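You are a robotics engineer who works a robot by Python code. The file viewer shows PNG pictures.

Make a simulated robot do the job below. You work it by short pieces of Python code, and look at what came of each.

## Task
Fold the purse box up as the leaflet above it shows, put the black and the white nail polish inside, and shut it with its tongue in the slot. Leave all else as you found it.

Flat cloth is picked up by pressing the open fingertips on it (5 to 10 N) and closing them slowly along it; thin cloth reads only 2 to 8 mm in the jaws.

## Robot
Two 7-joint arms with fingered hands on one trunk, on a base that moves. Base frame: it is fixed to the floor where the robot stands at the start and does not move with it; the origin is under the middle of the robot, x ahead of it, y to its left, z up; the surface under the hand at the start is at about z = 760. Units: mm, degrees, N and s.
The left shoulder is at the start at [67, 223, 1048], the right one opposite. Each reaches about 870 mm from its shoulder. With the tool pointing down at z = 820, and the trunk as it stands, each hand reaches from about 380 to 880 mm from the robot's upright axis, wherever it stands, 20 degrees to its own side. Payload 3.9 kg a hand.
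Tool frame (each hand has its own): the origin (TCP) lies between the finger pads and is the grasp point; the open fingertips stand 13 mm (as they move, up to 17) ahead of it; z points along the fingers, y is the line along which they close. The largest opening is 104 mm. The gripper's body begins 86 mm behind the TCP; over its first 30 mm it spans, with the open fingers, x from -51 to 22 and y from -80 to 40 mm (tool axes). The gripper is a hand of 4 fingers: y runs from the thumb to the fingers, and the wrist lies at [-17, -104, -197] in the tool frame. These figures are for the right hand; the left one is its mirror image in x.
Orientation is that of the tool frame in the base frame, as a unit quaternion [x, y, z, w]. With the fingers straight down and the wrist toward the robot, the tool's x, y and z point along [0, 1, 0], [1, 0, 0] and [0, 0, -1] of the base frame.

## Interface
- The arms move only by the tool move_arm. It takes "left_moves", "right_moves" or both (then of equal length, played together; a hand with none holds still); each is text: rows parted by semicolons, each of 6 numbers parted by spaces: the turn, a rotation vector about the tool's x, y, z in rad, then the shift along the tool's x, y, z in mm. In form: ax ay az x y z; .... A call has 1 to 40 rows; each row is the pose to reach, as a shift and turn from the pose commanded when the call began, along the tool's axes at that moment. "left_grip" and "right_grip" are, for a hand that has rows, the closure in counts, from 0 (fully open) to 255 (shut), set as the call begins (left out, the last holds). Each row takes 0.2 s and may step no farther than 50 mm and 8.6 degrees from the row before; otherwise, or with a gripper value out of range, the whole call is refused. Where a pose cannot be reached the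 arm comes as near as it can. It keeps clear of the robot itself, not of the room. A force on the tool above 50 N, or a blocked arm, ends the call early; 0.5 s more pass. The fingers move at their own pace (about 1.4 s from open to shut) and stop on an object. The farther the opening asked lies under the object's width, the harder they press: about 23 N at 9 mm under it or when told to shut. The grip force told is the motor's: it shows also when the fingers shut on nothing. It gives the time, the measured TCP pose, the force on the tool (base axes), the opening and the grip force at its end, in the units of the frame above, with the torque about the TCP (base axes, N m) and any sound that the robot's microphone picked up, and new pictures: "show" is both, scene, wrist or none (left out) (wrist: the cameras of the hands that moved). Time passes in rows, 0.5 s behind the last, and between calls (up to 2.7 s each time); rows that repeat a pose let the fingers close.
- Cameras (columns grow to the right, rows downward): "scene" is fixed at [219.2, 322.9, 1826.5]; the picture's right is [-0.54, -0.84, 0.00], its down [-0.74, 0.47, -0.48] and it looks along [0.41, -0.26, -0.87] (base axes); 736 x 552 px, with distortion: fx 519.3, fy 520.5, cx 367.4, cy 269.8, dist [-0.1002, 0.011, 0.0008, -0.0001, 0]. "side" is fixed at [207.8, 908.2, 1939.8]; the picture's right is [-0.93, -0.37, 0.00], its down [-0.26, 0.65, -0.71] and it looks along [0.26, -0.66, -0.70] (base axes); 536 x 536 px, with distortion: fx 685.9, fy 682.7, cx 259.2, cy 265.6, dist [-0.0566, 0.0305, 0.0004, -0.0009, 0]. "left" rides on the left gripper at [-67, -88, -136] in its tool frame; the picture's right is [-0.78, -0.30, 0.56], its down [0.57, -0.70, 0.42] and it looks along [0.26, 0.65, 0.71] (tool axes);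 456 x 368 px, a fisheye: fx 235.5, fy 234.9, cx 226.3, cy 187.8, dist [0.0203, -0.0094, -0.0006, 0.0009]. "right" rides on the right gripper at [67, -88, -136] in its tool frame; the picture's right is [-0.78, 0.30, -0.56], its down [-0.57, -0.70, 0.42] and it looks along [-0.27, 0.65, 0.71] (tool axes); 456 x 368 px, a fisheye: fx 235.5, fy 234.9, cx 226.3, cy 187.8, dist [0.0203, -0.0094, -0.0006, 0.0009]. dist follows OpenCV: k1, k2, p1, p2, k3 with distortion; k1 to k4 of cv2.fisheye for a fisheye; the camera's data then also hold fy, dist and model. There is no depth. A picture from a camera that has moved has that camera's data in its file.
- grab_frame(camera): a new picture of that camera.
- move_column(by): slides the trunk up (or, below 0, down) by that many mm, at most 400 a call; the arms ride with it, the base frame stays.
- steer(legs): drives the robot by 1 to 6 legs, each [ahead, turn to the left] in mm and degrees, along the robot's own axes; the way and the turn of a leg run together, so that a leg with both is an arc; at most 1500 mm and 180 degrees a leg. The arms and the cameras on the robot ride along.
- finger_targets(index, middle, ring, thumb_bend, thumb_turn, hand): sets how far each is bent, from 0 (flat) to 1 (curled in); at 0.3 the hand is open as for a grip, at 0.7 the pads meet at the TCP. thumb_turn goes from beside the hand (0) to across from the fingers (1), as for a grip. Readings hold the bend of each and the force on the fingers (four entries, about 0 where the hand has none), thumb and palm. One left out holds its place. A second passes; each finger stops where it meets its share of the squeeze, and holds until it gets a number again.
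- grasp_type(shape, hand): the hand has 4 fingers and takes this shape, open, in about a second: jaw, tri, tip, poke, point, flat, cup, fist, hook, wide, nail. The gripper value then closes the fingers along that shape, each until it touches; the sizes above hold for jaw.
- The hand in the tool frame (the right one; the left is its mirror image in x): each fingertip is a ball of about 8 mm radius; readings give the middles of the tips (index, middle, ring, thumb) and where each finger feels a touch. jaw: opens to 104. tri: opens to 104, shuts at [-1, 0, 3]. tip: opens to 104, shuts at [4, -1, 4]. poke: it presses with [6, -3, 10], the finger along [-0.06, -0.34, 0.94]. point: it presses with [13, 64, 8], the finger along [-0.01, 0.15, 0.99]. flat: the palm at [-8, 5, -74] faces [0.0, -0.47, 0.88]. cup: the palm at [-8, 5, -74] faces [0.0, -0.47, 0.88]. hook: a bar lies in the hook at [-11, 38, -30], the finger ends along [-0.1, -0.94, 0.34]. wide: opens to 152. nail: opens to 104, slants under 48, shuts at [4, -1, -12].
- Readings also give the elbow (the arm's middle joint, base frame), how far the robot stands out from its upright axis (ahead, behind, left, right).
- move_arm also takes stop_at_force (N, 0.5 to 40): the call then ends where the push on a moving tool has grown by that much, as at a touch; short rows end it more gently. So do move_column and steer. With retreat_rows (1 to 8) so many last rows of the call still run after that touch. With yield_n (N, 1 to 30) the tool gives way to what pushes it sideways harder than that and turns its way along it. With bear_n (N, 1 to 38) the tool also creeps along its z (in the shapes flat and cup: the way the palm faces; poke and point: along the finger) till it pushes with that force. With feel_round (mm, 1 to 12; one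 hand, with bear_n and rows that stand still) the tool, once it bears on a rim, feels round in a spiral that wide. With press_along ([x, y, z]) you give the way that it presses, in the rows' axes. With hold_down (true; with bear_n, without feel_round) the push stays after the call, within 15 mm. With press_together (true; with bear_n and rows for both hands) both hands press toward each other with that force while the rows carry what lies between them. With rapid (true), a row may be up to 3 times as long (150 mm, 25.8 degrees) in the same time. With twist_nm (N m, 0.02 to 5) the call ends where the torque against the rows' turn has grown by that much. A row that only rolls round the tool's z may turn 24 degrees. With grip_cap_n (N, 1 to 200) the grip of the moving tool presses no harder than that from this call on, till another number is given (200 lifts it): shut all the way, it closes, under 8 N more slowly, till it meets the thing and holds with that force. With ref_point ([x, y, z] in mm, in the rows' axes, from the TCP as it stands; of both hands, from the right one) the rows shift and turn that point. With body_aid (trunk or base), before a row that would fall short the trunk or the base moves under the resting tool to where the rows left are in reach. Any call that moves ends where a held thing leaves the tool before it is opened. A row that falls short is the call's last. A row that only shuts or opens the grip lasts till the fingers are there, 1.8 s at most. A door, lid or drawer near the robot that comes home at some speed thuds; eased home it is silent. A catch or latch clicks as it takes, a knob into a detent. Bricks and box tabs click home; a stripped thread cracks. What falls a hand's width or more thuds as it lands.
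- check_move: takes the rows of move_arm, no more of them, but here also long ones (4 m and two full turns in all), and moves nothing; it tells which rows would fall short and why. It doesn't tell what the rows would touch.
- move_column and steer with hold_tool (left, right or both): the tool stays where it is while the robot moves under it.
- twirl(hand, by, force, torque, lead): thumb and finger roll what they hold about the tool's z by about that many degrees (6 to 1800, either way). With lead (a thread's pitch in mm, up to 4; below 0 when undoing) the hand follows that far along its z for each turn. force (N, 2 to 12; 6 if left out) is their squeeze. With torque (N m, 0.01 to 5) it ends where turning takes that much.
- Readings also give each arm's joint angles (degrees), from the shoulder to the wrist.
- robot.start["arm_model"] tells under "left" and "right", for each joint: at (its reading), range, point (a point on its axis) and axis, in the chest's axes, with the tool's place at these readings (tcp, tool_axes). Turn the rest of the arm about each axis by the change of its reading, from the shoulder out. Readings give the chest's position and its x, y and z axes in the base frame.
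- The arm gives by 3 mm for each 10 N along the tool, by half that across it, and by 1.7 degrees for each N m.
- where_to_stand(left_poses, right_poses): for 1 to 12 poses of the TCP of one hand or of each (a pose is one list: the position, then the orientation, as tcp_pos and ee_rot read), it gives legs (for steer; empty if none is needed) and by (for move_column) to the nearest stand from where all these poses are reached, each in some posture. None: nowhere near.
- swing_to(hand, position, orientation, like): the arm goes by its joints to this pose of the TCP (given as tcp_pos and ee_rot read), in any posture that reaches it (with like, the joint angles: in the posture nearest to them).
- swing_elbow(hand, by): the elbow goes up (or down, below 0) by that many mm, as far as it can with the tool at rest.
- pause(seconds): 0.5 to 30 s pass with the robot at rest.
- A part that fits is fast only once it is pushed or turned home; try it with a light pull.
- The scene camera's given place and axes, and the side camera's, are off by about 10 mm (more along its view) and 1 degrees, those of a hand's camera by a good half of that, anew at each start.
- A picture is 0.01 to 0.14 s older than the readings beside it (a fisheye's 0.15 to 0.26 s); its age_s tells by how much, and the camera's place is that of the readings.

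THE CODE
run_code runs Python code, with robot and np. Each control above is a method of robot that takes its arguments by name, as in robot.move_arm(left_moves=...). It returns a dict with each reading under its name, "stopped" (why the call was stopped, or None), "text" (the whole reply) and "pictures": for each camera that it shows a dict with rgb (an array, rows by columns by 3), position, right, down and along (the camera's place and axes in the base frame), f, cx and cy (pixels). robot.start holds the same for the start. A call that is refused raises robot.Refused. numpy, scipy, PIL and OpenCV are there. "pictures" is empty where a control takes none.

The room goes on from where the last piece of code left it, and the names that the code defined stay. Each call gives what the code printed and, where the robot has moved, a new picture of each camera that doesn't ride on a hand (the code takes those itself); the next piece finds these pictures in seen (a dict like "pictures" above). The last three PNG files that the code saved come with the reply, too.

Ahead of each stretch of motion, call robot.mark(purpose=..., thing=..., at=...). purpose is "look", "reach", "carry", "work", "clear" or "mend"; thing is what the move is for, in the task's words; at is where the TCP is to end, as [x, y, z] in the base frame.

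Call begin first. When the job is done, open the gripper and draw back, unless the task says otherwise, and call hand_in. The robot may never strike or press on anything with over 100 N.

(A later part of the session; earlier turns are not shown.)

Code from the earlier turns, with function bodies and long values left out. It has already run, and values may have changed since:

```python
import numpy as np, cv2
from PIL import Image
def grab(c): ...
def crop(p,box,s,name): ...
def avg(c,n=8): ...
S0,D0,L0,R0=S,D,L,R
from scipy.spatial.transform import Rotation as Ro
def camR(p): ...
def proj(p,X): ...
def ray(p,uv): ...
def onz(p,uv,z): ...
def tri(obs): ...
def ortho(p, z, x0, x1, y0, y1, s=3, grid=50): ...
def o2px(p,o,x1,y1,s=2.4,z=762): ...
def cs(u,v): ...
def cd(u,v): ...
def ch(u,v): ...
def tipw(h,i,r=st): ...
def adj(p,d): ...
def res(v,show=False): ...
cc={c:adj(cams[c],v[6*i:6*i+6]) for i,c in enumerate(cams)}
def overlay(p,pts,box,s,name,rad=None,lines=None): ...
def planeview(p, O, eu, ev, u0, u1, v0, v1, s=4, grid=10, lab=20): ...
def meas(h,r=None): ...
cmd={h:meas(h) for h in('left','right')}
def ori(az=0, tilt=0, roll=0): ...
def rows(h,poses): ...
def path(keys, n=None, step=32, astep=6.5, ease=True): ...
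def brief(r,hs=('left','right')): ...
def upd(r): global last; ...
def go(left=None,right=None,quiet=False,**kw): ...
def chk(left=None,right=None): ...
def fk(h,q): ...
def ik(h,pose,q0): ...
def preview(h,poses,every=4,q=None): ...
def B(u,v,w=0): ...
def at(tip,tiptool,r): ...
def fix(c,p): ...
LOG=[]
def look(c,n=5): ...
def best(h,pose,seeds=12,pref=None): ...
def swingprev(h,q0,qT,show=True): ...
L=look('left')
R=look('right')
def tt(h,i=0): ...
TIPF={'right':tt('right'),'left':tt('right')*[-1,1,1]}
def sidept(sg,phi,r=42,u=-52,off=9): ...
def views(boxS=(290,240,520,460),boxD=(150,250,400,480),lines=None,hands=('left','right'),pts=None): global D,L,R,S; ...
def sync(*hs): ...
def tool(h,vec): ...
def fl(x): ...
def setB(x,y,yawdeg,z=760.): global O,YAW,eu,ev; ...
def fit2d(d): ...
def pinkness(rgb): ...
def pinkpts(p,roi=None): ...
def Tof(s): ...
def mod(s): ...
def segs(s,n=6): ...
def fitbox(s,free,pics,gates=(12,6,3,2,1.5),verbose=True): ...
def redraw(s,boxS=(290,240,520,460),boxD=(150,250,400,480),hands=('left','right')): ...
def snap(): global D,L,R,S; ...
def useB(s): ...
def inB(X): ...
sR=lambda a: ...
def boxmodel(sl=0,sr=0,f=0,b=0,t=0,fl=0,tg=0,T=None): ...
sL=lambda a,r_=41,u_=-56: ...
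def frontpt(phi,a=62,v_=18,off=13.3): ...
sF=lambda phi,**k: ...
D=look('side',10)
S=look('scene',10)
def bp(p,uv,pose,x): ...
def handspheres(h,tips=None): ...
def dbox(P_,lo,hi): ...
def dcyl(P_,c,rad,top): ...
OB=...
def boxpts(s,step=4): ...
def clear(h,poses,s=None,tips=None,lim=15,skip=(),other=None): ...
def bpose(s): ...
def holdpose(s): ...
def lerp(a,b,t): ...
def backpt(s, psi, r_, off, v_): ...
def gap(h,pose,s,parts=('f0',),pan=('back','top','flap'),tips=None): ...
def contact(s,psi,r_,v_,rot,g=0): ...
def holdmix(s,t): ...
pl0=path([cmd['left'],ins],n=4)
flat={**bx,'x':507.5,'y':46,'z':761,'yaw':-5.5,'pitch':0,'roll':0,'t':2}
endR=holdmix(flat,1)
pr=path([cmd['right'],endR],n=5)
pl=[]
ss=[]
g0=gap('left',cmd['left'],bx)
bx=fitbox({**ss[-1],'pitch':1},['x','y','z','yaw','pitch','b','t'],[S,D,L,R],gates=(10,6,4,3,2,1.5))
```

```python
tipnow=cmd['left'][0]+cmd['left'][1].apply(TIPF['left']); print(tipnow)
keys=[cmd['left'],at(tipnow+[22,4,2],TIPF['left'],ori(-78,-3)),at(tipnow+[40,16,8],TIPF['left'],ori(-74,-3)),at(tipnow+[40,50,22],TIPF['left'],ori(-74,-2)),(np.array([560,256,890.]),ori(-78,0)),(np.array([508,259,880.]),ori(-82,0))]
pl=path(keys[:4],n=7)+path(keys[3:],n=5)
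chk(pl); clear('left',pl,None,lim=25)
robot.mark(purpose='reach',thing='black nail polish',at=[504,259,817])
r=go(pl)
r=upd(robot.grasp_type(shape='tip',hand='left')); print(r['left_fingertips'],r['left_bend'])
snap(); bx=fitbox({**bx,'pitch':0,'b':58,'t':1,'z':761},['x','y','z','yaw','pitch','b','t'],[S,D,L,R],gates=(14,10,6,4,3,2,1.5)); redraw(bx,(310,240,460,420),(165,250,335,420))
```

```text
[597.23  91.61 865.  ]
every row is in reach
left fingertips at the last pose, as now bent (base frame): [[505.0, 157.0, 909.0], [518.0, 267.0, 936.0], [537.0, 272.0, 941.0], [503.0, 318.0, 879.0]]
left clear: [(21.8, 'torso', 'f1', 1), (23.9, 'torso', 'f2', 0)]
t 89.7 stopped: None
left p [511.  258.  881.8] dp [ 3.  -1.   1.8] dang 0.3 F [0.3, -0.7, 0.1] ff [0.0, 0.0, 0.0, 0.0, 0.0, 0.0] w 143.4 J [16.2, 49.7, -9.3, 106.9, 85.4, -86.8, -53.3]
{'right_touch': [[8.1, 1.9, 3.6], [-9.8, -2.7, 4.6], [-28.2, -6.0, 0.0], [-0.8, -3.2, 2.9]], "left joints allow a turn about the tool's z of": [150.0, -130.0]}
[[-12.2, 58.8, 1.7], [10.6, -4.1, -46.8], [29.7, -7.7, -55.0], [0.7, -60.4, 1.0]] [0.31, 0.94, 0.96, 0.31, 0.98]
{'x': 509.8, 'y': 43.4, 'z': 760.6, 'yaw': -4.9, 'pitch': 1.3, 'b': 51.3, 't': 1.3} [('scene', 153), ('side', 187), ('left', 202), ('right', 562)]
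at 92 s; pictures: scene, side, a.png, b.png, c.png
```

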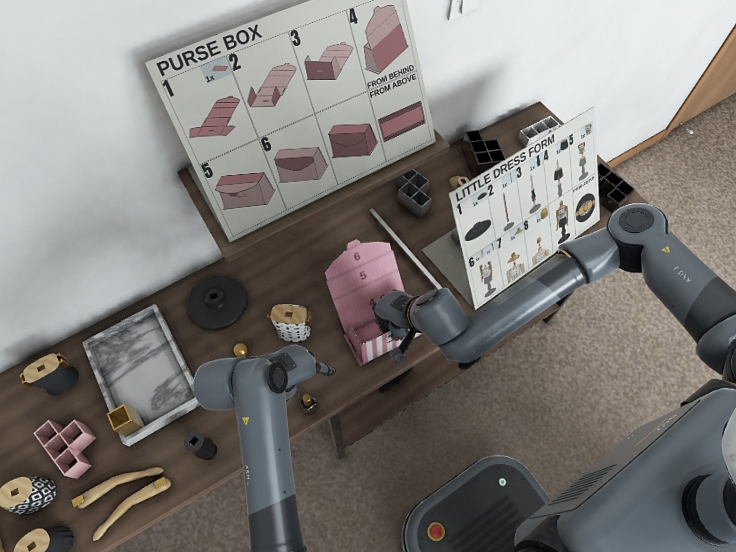

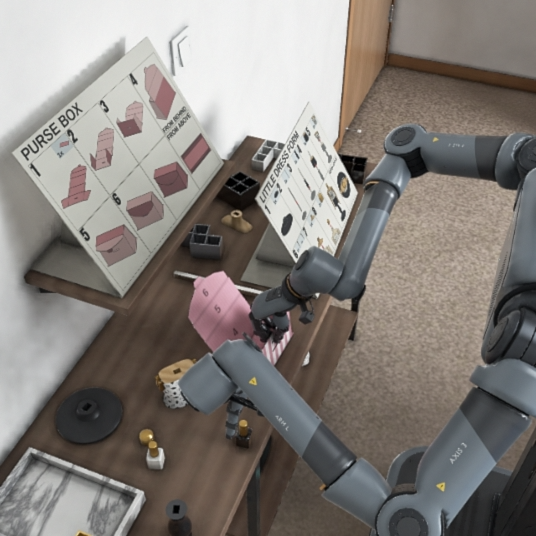

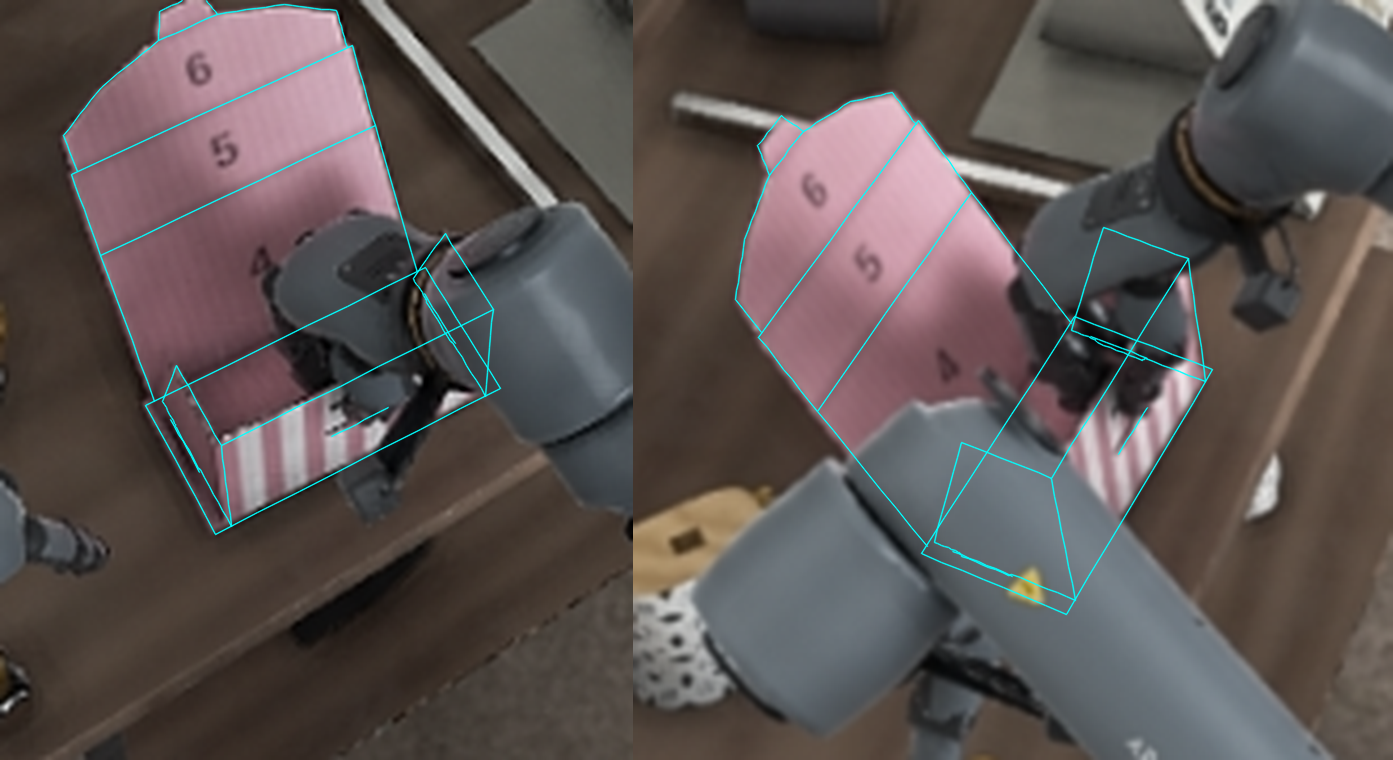

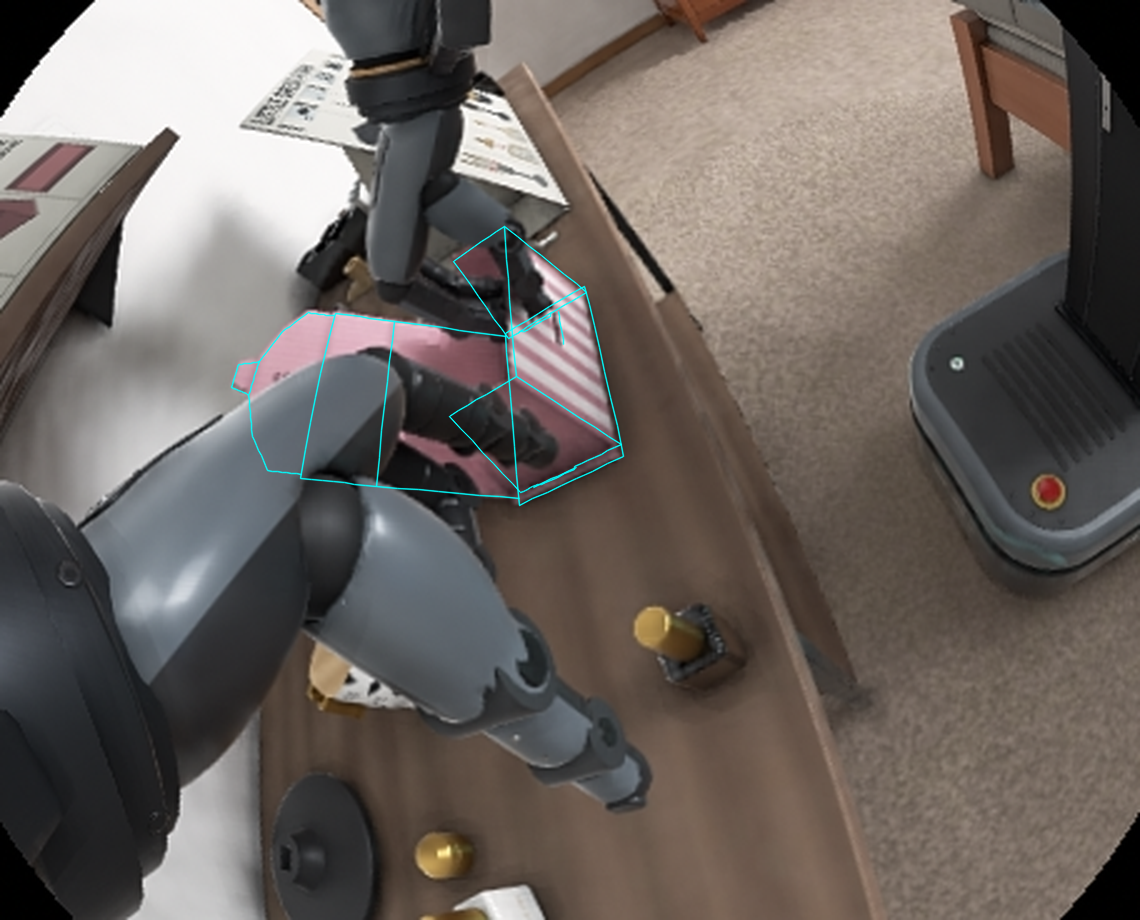

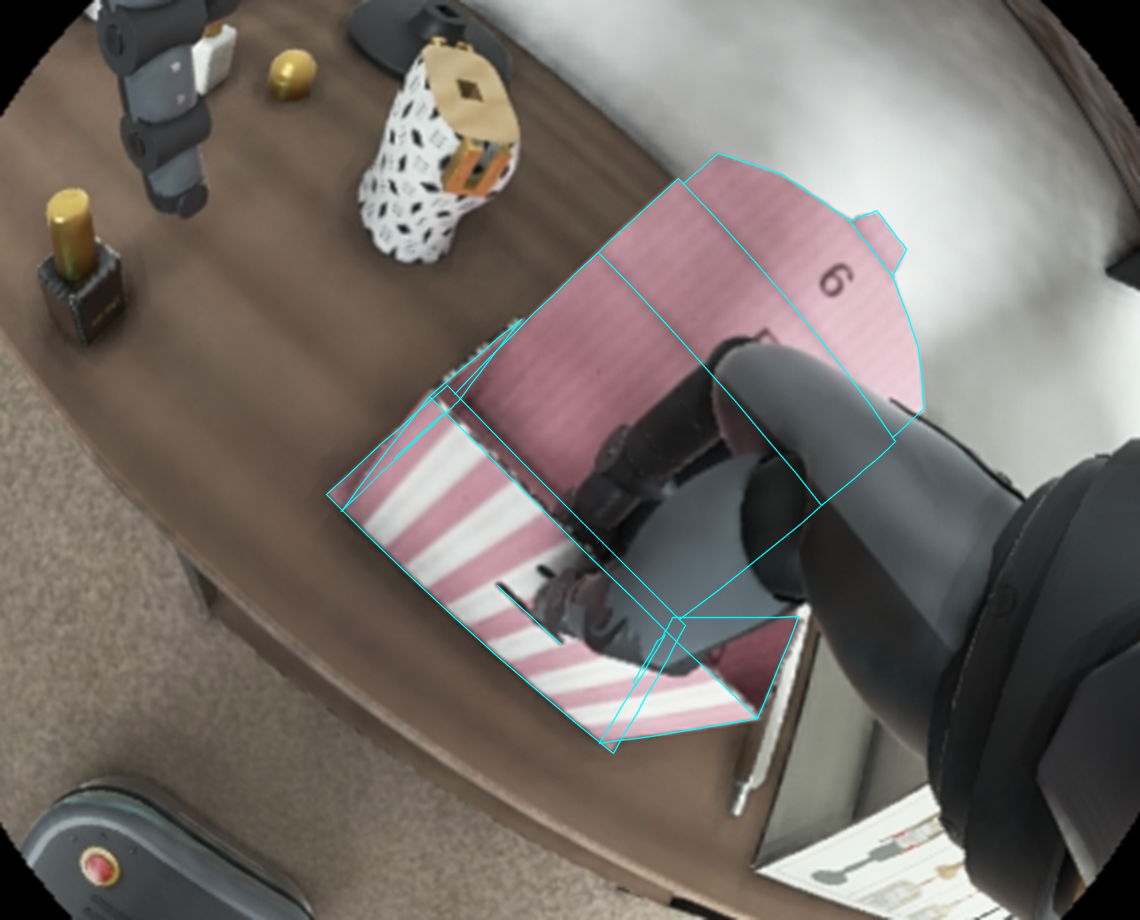

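```python
lp=[p for p in LOG if p['name']=='left']; rp=[p for p in LOG if p['name']=='right']
u_=lambda a,b:np.array([a,b])/2.5-.5
print([np.round(p['tool'][0]).tolist() for p in lp[-7:]])
print(tri([(lp[-1],u_(652,627)),(lp[-2],u_(965,686)),(lp[-4],u_(1003,576)),(lp[-6],u_(901,488)),(lp[-7],u_(825,523)),(rp[-1],u_(68,203))]))
ims=[planeview(p,[504,259,z],[1,0,0],[0,1,0],-35,35,-35,35,7,10,10) for p,z in((lp[-2],826),(lp[-2],795),(lp[-1],826))]
ims2=[planeview(p,[594,323,z],[1,0,0],[0,1,0],-35,35,-35,35,7,10,10) for p,z in((lp[-7],826),(lp[-7],795),(cc['L'],795))]
ims3=[planeview(p,[594,323,z],[1,0,0],[0,1,0],-35,35,-35,35,7,10,10) for p,z in((cc['L'],826),(cc['R'],826),(cc['L'],759))]
Image.fromarray(np.vstack([np.hstack(ims),np.hstack(ims2),np.hstack(ims3)])).save('a.png')
print(tri([(lp[-7],u_(527,877)),(cc['L'],o2px(L0,(297,561),900,440)),(cc['R'],ch(129,162)),(rp[-7],u_(143,73))]))
```

```text
[[584.0, 268.0, 871.0], [611.0, 257.0, 864.0], [611.0, 257.0, 864.0], [628.0, 221.0, 851.0], [611.0, 192.0, 841.0], [601.0, 188.0, 843.0], [511.0, 258.0, 882.0]]
(array([504.02, 256.8 , 826.14]), [array([ 0.4, -0.6]), array([-0.1, -0.4]), array([0.6, 1.9]), array([ 0.8, -0.2]), array([-0.2, -0.5]), array([ 1.3, -0.5])])
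(array([614.39, 337.96, 828.14]), [array([ 19.1, -20.6]), array([-15.1,  -1.6]), array([  4.1, -10. ]), array([-3.3, 11.4])])
at 92 s; pictures: a.png
```

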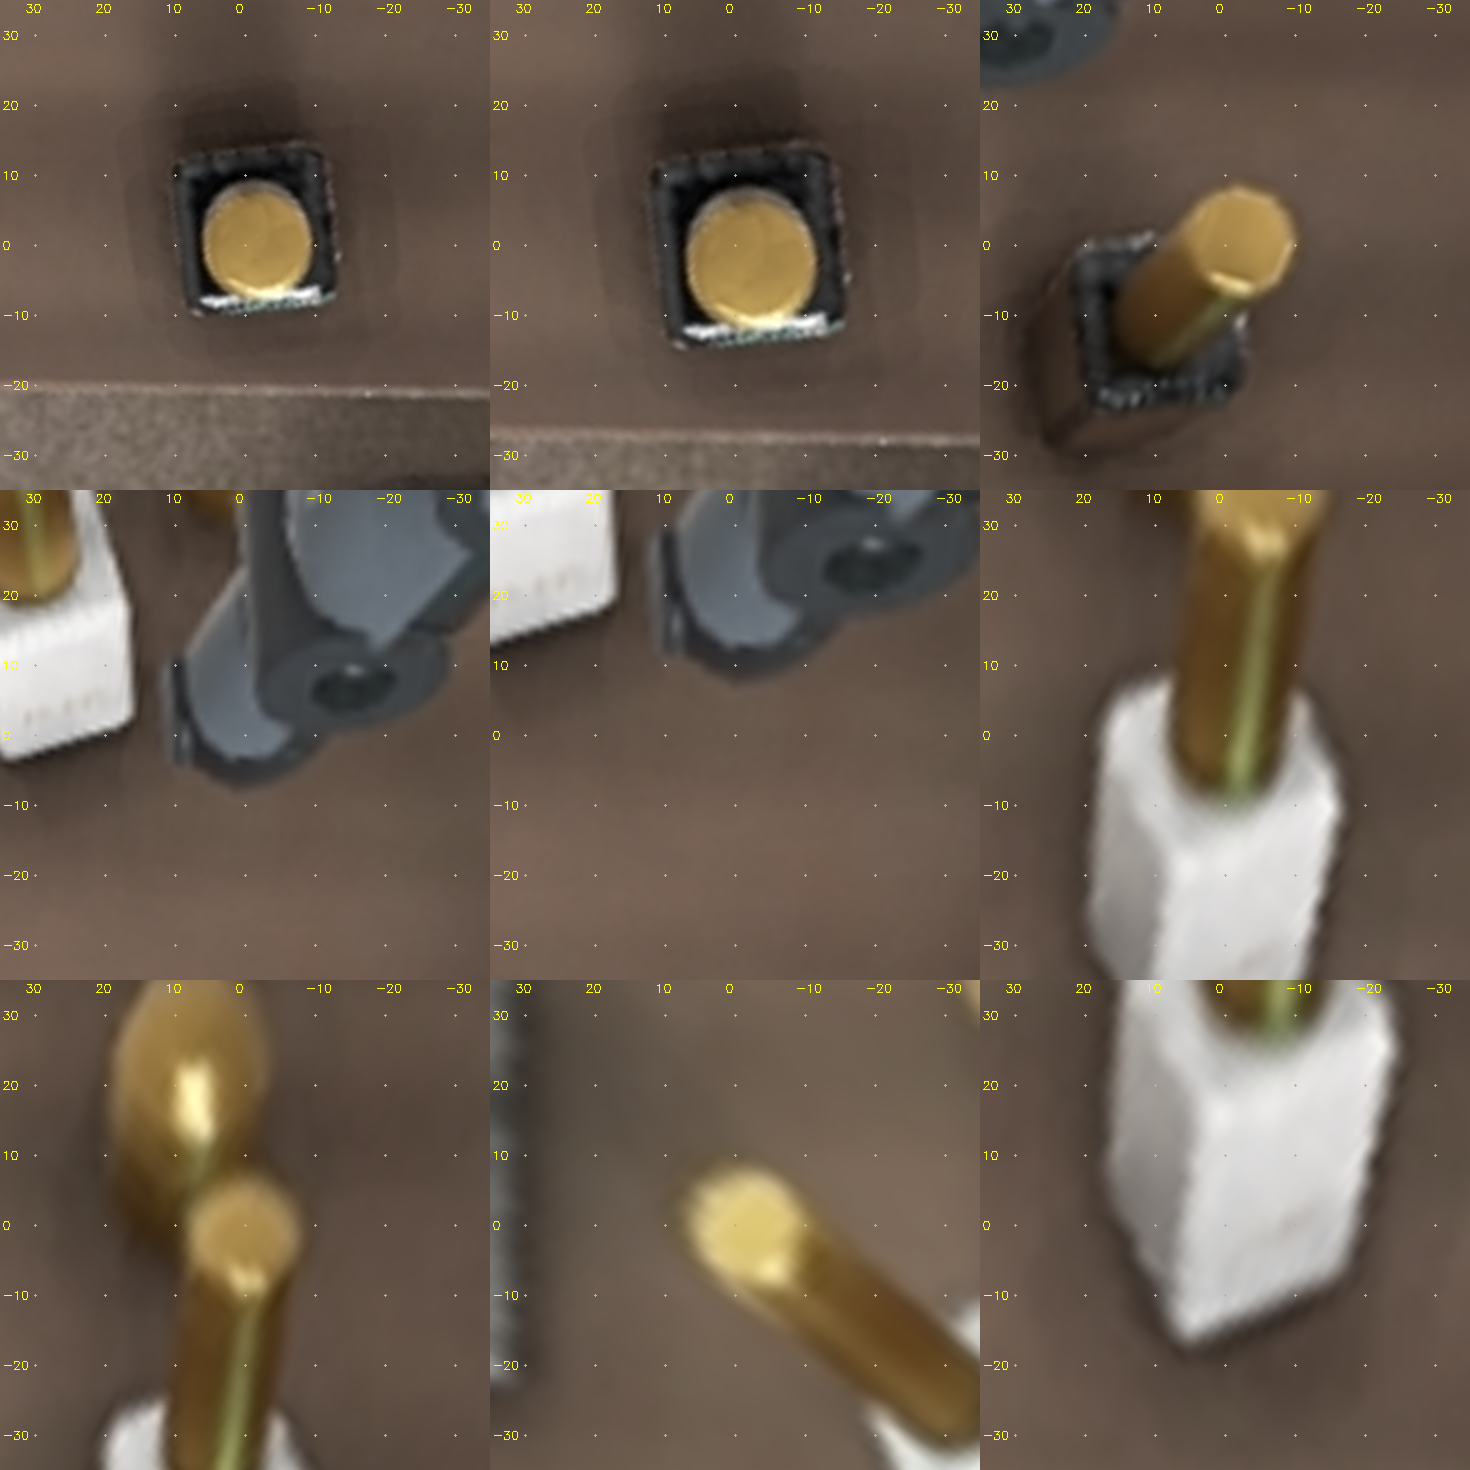

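```python
sp_=[p for p in LOG if p['name']=='side']; sc_=[p for p in LOG if p['name']=='scene']
print(len(sp_))
a=overlay(D,[],(120,400,220,490),7,None); b=overlay(S,[],(200,325,300,415),7,None); c=overlay(cc['D'],[],(120,400,220,490),7,None); d=overlay(cc['S'],[],(200,325,300,415),7,None)
Image.fromarray(np.vstack([np.hstack([a,b]),np.hstack([c,d])])).save('a.png')
X,e=tri([(lp[-7],u_(527,877)),(rp[-7],u_(143,73))]); print(X,e)
ims=[planeview(p,[620,360,z],[1,0,0],[0,1,0],-35,35,-35,35,7,10,10) for p,z in((lp[-7],826),(lp[-7],795),(lp[-7],759))]
ims2=[planeview(p,[620,360,z],[1,0,0],[0,1,0],-35,35,-35,35,7,10,10) for p,z in((D,826),(rp[-7],826),(D,759))]
Image.fromarray(np.vstack([np.hstack(ims),np.hstack(ims2)])).save('b.png')
```

```text
58
[639.33 357.45 824.34] [array([1.5, 0.1]), array([ 0.8, -0.8])]
at 92 s; pictures: a.png, b.png
```

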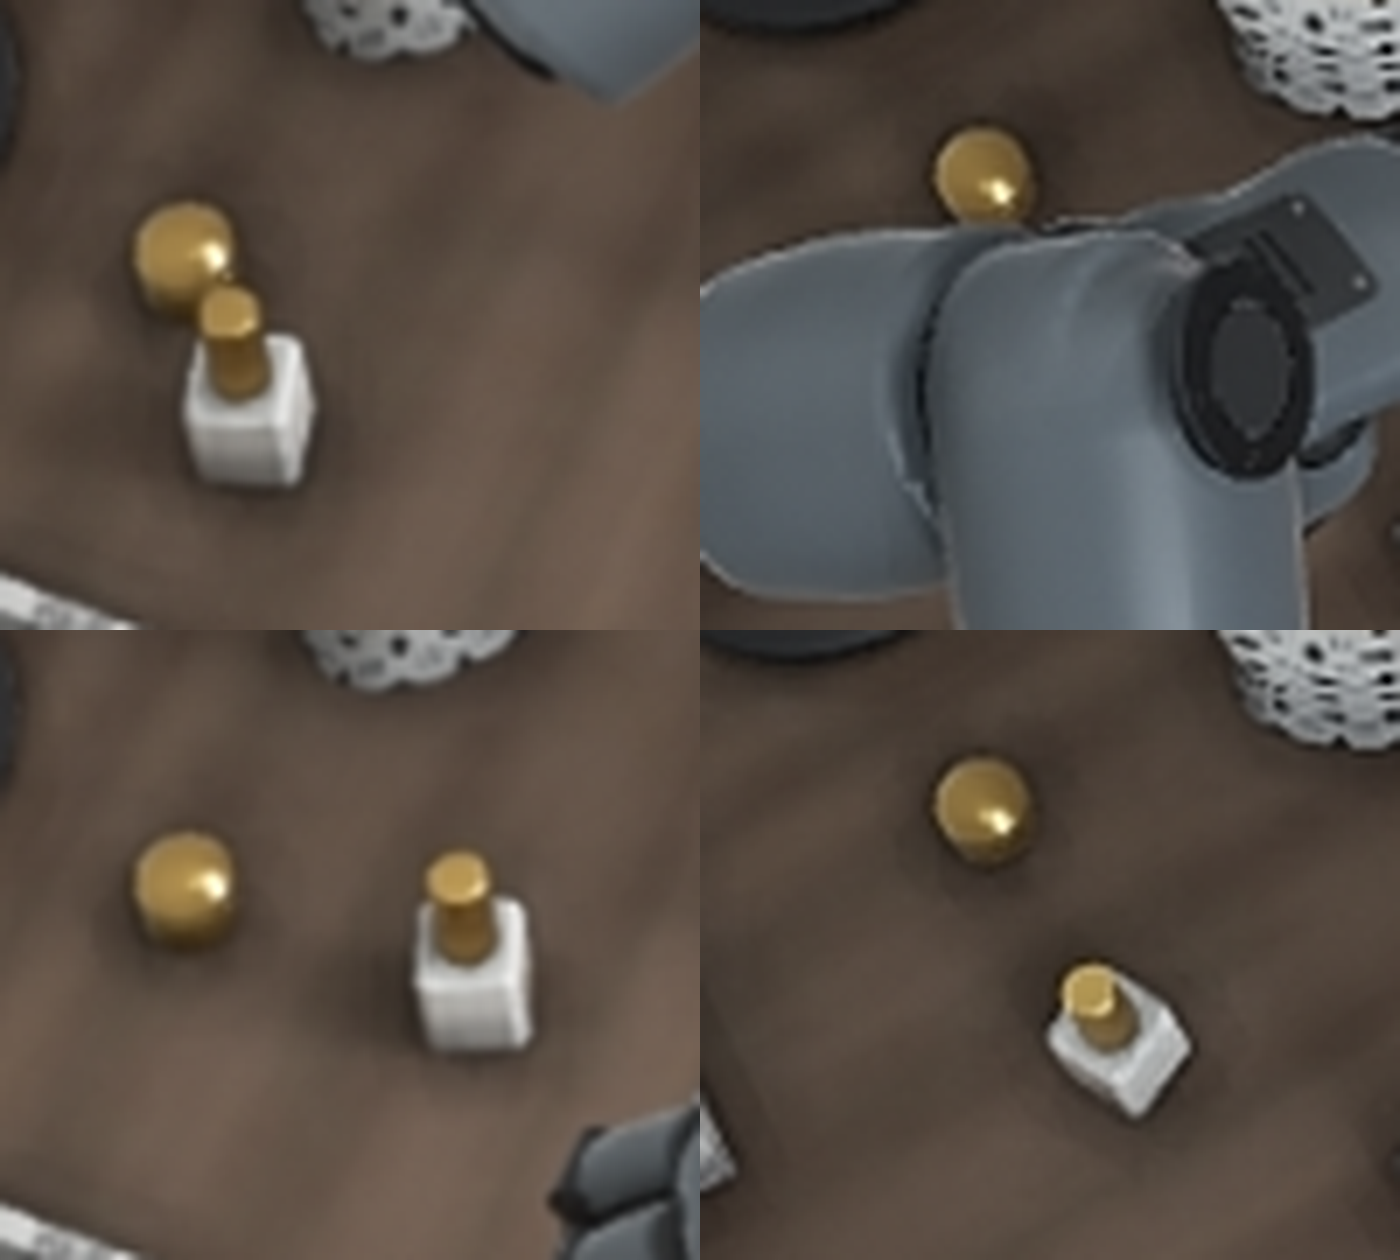

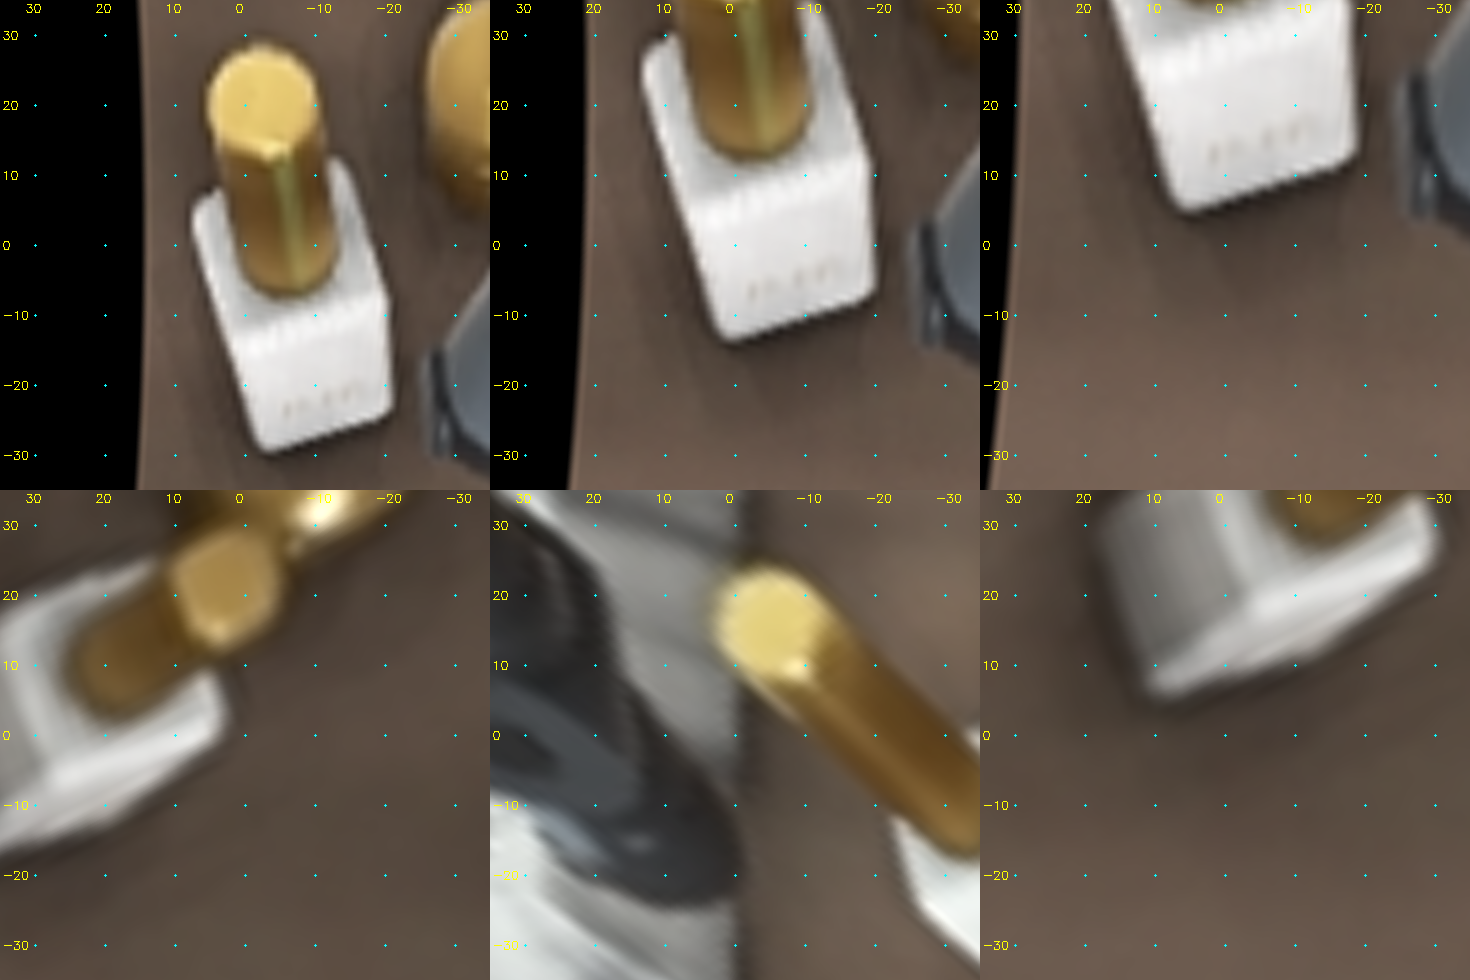

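```python
TP=np.array([-4,-1,0.])
rK=ori(-86,0)
gK=at([504,257,818],TP,rK)
pl=path([cmd['left'],(gK[0]+[0,0,30],rK),gK],n=6)
clear('left',pl,bx,tips=[[-9,30,3],[10.6,-4.1,-46.8],[29.7,-7.7,-55],[0,-30,3]],lim=20)
r=go(pl,[cmd['right']],left_grip=135,right_grip=212); print(r['left_fingertips'],r['right_fingertips'])
snap(); bx=fitbox(bx,['x','y','z','yaw','pitch','b','t'],[S,D,L,R],gates=(6,4,3,2,1.5)); redraw(bx,(290,240,460,420),(165,250,335,460))
```

```text
left clear: [(9.3, 'black', 'thumb', 5), (14.7, 'black', 'f0', 5)]
t 95.9 stopped: None
left p [509.4 257.  817.1] dp [ 1.34  0.72 -0.9 ] dang 0.3 F [-0.6, -0.1, 0.3] ff [0.1, 0.1, 0.0, 0.1, 0.0, 0.0] w 48.8 J [15.6, 46.6, -14.2, 100.1, 82.9, -83.9, -62.6]
right p [522.8  46.5 831.3] dp [ 2.22 -1.76  1.5 ] dang 0.1 F [-0.8, 0.0, 0.3] ff [0.1, 0.1, 0.0, 0.1, 0.0, 0.1] w 17.6 J [67.5, 34.9, -88.6, 106.1, 37.0, -71.6, 91.1]
{"left joints allow a turn about the tool's z of": [140.0, -130.0], "right joints allow a turn about the tool's z of": [110.0, -60.0]}
[[-9.8, 30.5, 4.2], [11.0, -3.4, -46.5], [29.8, -7.2, -53.3], [0.0, -33.9, 3.0]] [[8.5, 16.0, 3.8], [-11.3, 17.0, 3.9], [-31.1, 17.3, 0.0], [-0.4, -17.3, 3.1]]
{'x': 507.3, 'y': 43.5, 'z': 759.8, 'yaw': -4.1, 'pitch': 0.3, 'b': 48.8, 't': 2.2} [('scene', 177), ('side', 174), ('left', 257), ('right', 503)]
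at 96 s; pictures: scene, side, a.png, b.png, c.png
```

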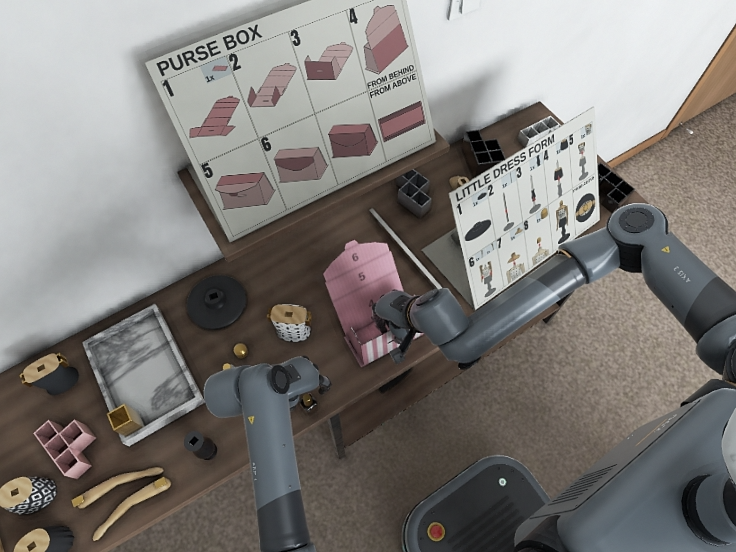

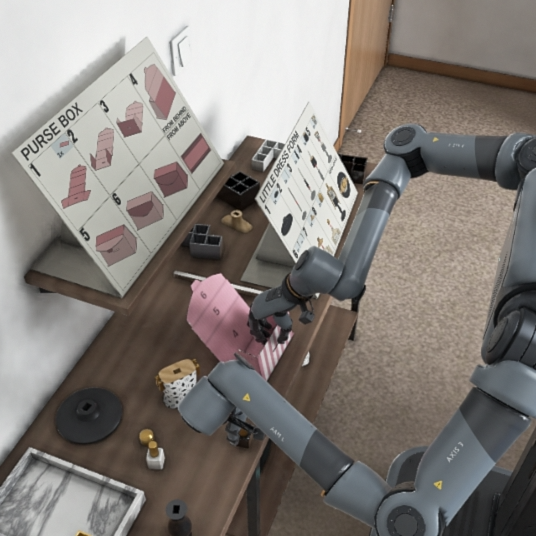

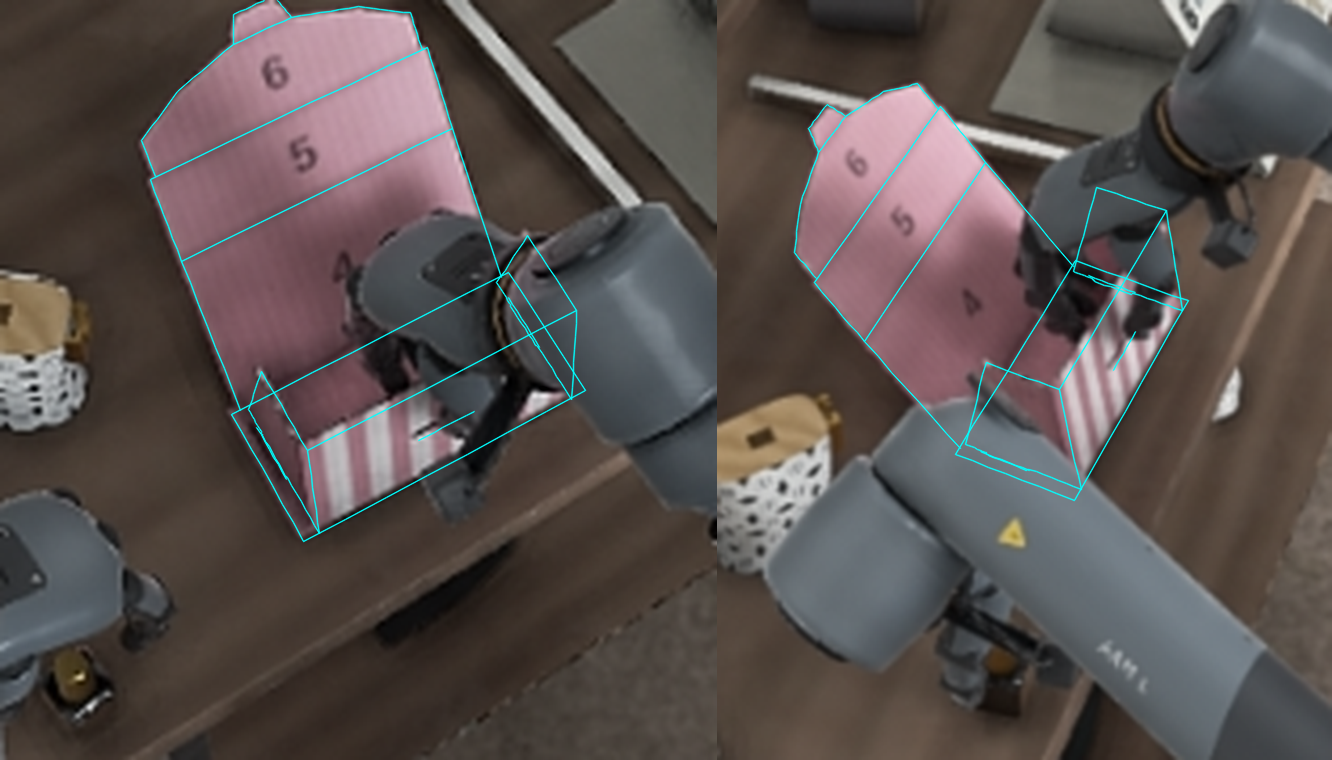

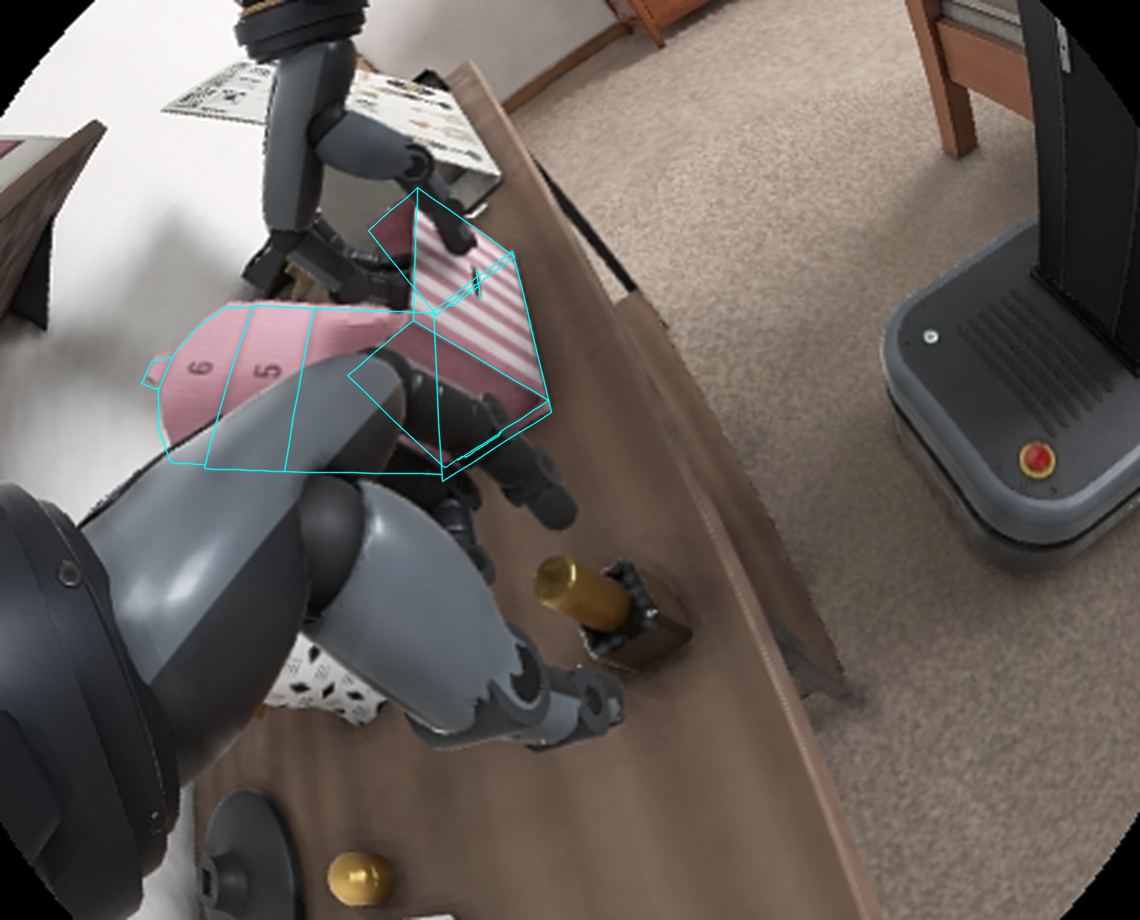

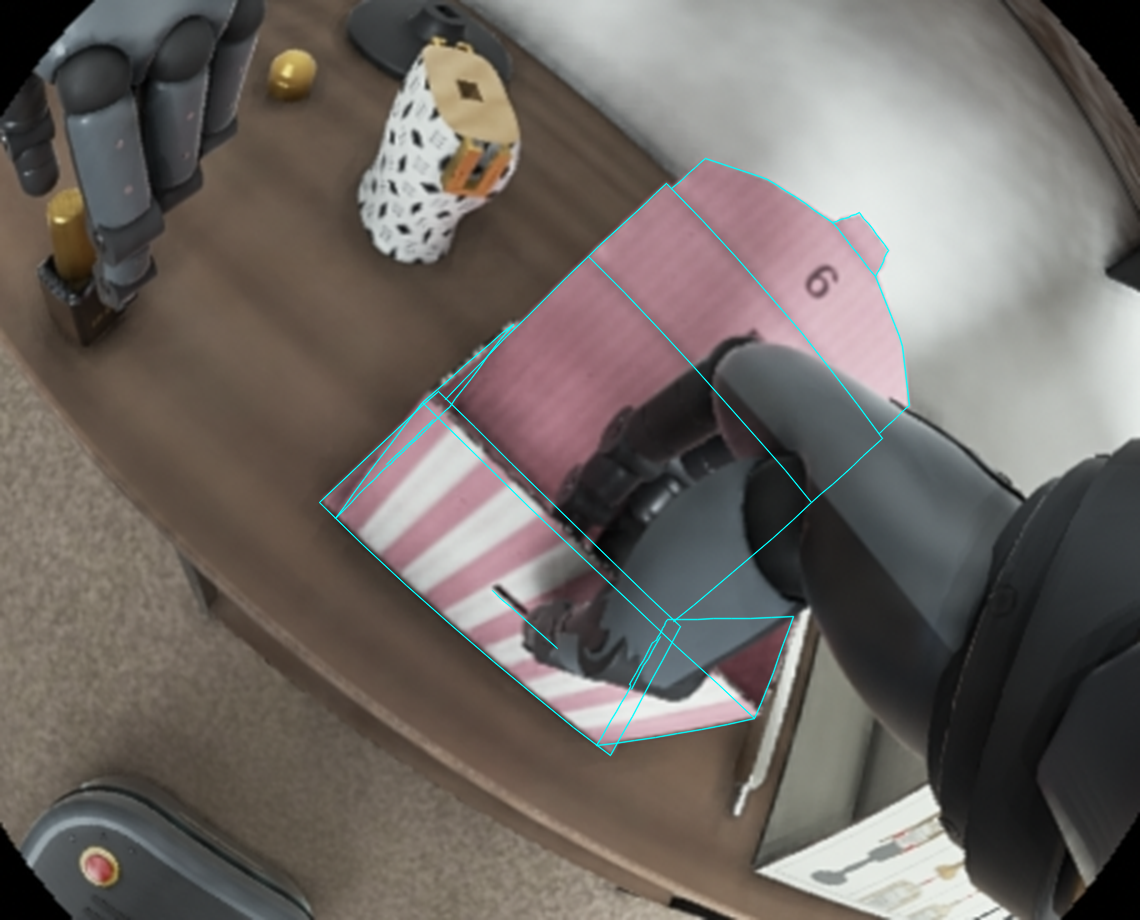

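```python
import inspect
useB(bx)
print(bx)
snap()
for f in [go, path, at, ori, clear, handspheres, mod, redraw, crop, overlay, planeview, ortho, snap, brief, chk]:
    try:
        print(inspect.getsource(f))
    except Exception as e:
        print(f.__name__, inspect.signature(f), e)
print(OB)
print(cmd)
```

```text
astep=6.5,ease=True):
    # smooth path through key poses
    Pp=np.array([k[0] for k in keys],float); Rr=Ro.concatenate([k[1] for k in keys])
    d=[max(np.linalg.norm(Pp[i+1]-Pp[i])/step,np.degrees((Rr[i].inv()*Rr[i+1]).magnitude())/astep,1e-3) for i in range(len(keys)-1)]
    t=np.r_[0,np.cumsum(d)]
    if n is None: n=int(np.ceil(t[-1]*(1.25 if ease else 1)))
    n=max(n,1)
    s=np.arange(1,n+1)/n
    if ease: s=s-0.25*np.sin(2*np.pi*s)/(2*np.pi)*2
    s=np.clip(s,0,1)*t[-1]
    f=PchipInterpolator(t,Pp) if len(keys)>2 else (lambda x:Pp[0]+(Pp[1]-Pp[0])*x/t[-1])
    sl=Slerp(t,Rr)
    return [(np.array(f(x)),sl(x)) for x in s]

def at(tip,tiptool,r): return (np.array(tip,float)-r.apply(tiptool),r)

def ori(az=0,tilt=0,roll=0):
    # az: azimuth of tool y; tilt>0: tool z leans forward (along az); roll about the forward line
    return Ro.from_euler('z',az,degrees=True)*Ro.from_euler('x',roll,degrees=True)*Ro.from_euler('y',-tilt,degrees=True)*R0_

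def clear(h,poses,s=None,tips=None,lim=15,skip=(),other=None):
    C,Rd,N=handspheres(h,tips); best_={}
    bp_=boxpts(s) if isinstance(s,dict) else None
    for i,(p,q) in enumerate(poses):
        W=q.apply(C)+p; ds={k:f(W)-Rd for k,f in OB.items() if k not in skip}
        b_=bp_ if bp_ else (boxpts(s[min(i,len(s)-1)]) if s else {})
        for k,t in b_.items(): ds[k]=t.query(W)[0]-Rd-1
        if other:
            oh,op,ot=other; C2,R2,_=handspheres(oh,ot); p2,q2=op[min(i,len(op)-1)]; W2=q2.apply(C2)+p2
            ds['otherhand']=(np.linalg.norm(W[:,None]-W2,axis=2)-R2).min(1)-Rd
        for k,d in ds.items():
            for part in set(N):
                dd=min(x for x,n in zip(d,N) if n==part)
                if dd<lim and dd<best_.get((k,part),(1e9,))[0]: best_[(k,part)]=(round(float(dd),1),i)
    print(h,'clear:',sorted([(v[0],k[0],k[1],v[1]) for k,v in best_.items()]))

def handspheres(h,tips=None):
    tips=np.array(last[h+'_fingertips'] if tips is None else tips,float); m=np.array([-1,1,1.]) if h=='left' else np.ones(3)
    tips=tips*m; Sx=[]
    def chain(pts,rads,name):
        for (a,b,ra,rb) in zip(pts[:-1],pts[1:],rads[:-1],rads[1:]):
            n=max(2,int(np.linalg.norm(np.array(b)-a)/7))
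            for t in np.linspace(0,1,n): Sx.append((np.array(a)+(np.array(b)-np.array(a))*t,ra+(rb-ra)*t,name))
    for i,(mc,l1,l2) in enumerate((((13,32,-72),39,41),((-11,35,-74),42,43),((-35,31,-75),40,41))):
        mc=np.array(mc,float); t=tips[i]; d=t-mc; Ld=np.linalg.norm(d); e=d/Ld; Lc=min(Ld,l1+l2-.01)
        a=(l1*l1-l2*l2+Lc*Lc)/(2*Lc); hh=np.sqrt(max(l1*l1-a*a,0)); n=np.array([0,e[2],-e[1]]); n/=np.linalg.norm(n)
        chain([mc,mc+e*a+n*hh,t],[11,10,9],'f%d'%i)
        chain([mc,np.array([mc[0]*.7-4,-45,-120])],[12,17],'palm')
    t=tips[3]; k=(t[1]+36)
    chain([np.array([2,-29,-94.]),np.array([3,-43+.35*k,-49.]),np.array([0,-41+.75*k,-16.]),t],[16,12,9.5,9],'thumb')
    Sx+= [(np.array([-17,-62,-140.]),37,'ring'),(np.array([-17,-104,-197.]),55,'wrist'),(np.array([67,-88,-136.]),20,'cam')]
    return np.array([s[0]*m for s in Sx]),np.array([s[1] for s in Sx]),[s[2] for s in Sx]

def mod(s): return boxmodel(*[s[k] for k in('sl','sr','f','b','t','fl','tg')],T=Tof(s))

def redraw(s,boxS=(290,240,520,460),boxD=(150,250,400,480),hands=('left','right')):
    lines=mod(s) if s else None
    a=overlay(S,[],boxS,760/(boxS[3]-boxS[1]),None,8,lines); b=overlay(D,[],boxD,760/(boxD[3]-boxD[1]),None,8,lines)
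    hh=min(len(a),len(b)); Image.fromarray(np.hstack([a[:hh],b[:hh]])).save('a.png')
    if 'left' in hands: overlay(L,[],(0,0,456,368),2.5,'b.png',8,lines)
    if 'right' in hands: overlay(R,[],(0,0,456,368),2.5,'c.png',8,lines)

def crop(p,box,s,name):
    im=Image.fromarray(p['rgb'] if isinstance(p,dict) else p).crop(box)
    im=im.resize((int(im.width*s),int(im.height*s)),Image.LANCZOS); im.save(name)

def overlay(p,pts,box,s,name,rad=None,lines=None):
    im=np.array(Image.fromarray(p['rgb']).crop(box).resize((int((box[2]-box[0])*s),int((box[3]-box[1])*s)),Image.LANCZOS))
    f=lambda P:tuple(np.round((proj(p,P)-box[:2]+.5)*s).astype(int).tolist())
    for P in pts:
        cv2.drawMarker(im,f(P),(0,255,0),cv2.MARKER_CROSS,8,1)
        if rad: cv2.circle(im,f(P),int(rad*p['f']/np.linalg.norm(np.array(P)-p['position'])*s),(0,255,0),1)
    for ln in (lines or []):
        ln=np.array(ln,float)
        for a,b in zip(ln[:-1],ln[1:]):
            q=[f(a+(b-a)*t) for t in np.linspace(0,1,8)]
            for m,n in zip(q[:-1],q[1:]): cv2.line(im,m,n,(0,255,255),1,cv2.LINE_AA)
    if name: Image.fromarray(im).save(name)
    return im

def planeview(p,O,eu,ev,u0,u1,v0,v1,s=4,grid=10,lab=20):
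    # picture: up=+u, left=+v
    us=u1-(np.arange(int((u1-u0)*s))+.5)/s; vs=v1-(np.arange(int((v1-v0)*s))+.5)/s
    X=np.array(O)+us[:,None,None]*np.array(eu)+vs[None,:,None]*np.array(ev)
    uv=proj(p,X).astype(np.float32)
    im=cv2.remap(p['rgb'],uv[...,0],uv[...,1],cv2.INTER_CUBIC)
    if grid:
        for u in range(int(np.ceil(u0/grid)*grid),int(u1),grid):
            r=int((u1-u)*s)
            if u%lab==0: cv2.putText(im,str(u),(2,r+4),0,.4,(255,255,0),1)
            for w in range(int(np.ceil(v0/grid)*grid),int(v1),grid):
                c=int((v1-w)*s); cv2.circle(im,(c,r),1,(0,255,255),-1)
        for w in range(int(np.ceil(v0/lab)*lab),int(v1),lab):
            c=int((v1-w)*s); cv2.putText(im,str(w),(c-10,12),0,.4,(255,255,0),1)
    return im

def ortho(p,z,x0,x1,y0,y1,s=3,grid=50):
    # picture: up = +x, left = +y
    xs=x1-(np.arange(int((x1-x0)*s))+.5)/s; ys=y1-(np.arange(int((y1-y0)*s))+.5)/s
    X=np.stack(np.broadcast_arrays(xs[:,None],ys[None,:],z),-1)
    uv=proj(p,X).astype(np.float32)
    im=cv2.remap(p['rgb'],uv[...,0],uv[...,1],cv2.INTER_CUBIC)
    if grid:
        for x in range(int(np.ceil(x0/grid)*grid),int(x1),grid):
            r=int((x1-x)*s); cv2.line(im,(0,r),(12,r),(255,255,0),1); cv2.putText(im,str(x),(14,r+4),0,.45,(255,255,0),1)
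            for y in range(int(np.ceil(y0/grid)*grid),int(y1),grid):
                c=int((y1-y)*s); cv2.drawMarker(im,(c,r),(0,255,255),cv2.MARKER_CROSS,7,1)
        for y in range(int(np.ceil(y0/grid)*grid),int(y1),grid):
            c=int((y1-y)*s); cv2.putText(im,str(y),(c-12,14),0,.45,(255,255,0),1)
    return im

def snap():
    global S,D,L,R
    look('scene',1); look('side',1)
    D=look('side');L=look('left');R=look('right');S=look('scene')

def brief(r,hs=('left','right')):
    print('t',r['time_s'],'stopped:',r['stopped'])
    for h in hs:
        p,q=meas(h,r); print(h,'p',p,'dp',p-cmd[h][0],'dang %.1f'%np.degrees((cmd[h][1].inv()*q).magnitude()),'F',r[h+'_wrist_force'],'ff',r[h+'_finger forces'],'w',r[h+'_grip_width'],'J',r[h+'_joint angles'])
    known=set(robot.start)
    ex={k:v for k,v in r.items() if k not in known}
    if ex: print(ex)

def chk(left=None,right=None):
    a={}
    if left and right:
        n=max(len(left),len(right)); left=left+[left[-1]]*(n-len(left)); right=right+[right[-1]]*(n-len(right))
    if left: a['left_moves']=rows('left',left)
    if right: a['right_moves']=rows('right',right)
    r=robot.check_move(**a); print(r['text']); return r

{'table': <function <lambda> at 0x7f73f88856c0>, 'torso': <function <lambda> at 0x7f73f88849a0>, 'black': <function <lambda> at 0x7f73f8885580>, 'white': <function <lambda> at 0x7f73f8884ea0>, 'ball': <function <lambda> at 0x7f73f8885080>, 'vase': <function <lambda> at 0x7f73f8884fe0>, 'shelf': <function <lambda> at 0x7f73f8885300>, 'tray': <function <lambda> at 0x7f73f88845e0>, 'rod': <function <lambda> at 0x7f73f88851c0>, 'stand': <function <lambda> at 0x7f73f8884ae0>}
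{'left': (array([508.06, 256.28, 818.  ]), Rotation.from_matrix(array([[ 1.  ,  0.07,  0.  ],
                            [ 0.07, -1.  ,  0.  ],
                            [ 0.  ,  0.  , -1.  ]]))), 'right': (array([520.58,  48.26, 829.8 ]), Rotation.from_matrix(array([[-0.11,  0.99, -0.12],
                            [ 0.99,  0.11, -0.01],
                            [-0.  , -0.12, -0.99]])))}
at 96 s; pictures: none, as the robot has not moved
```

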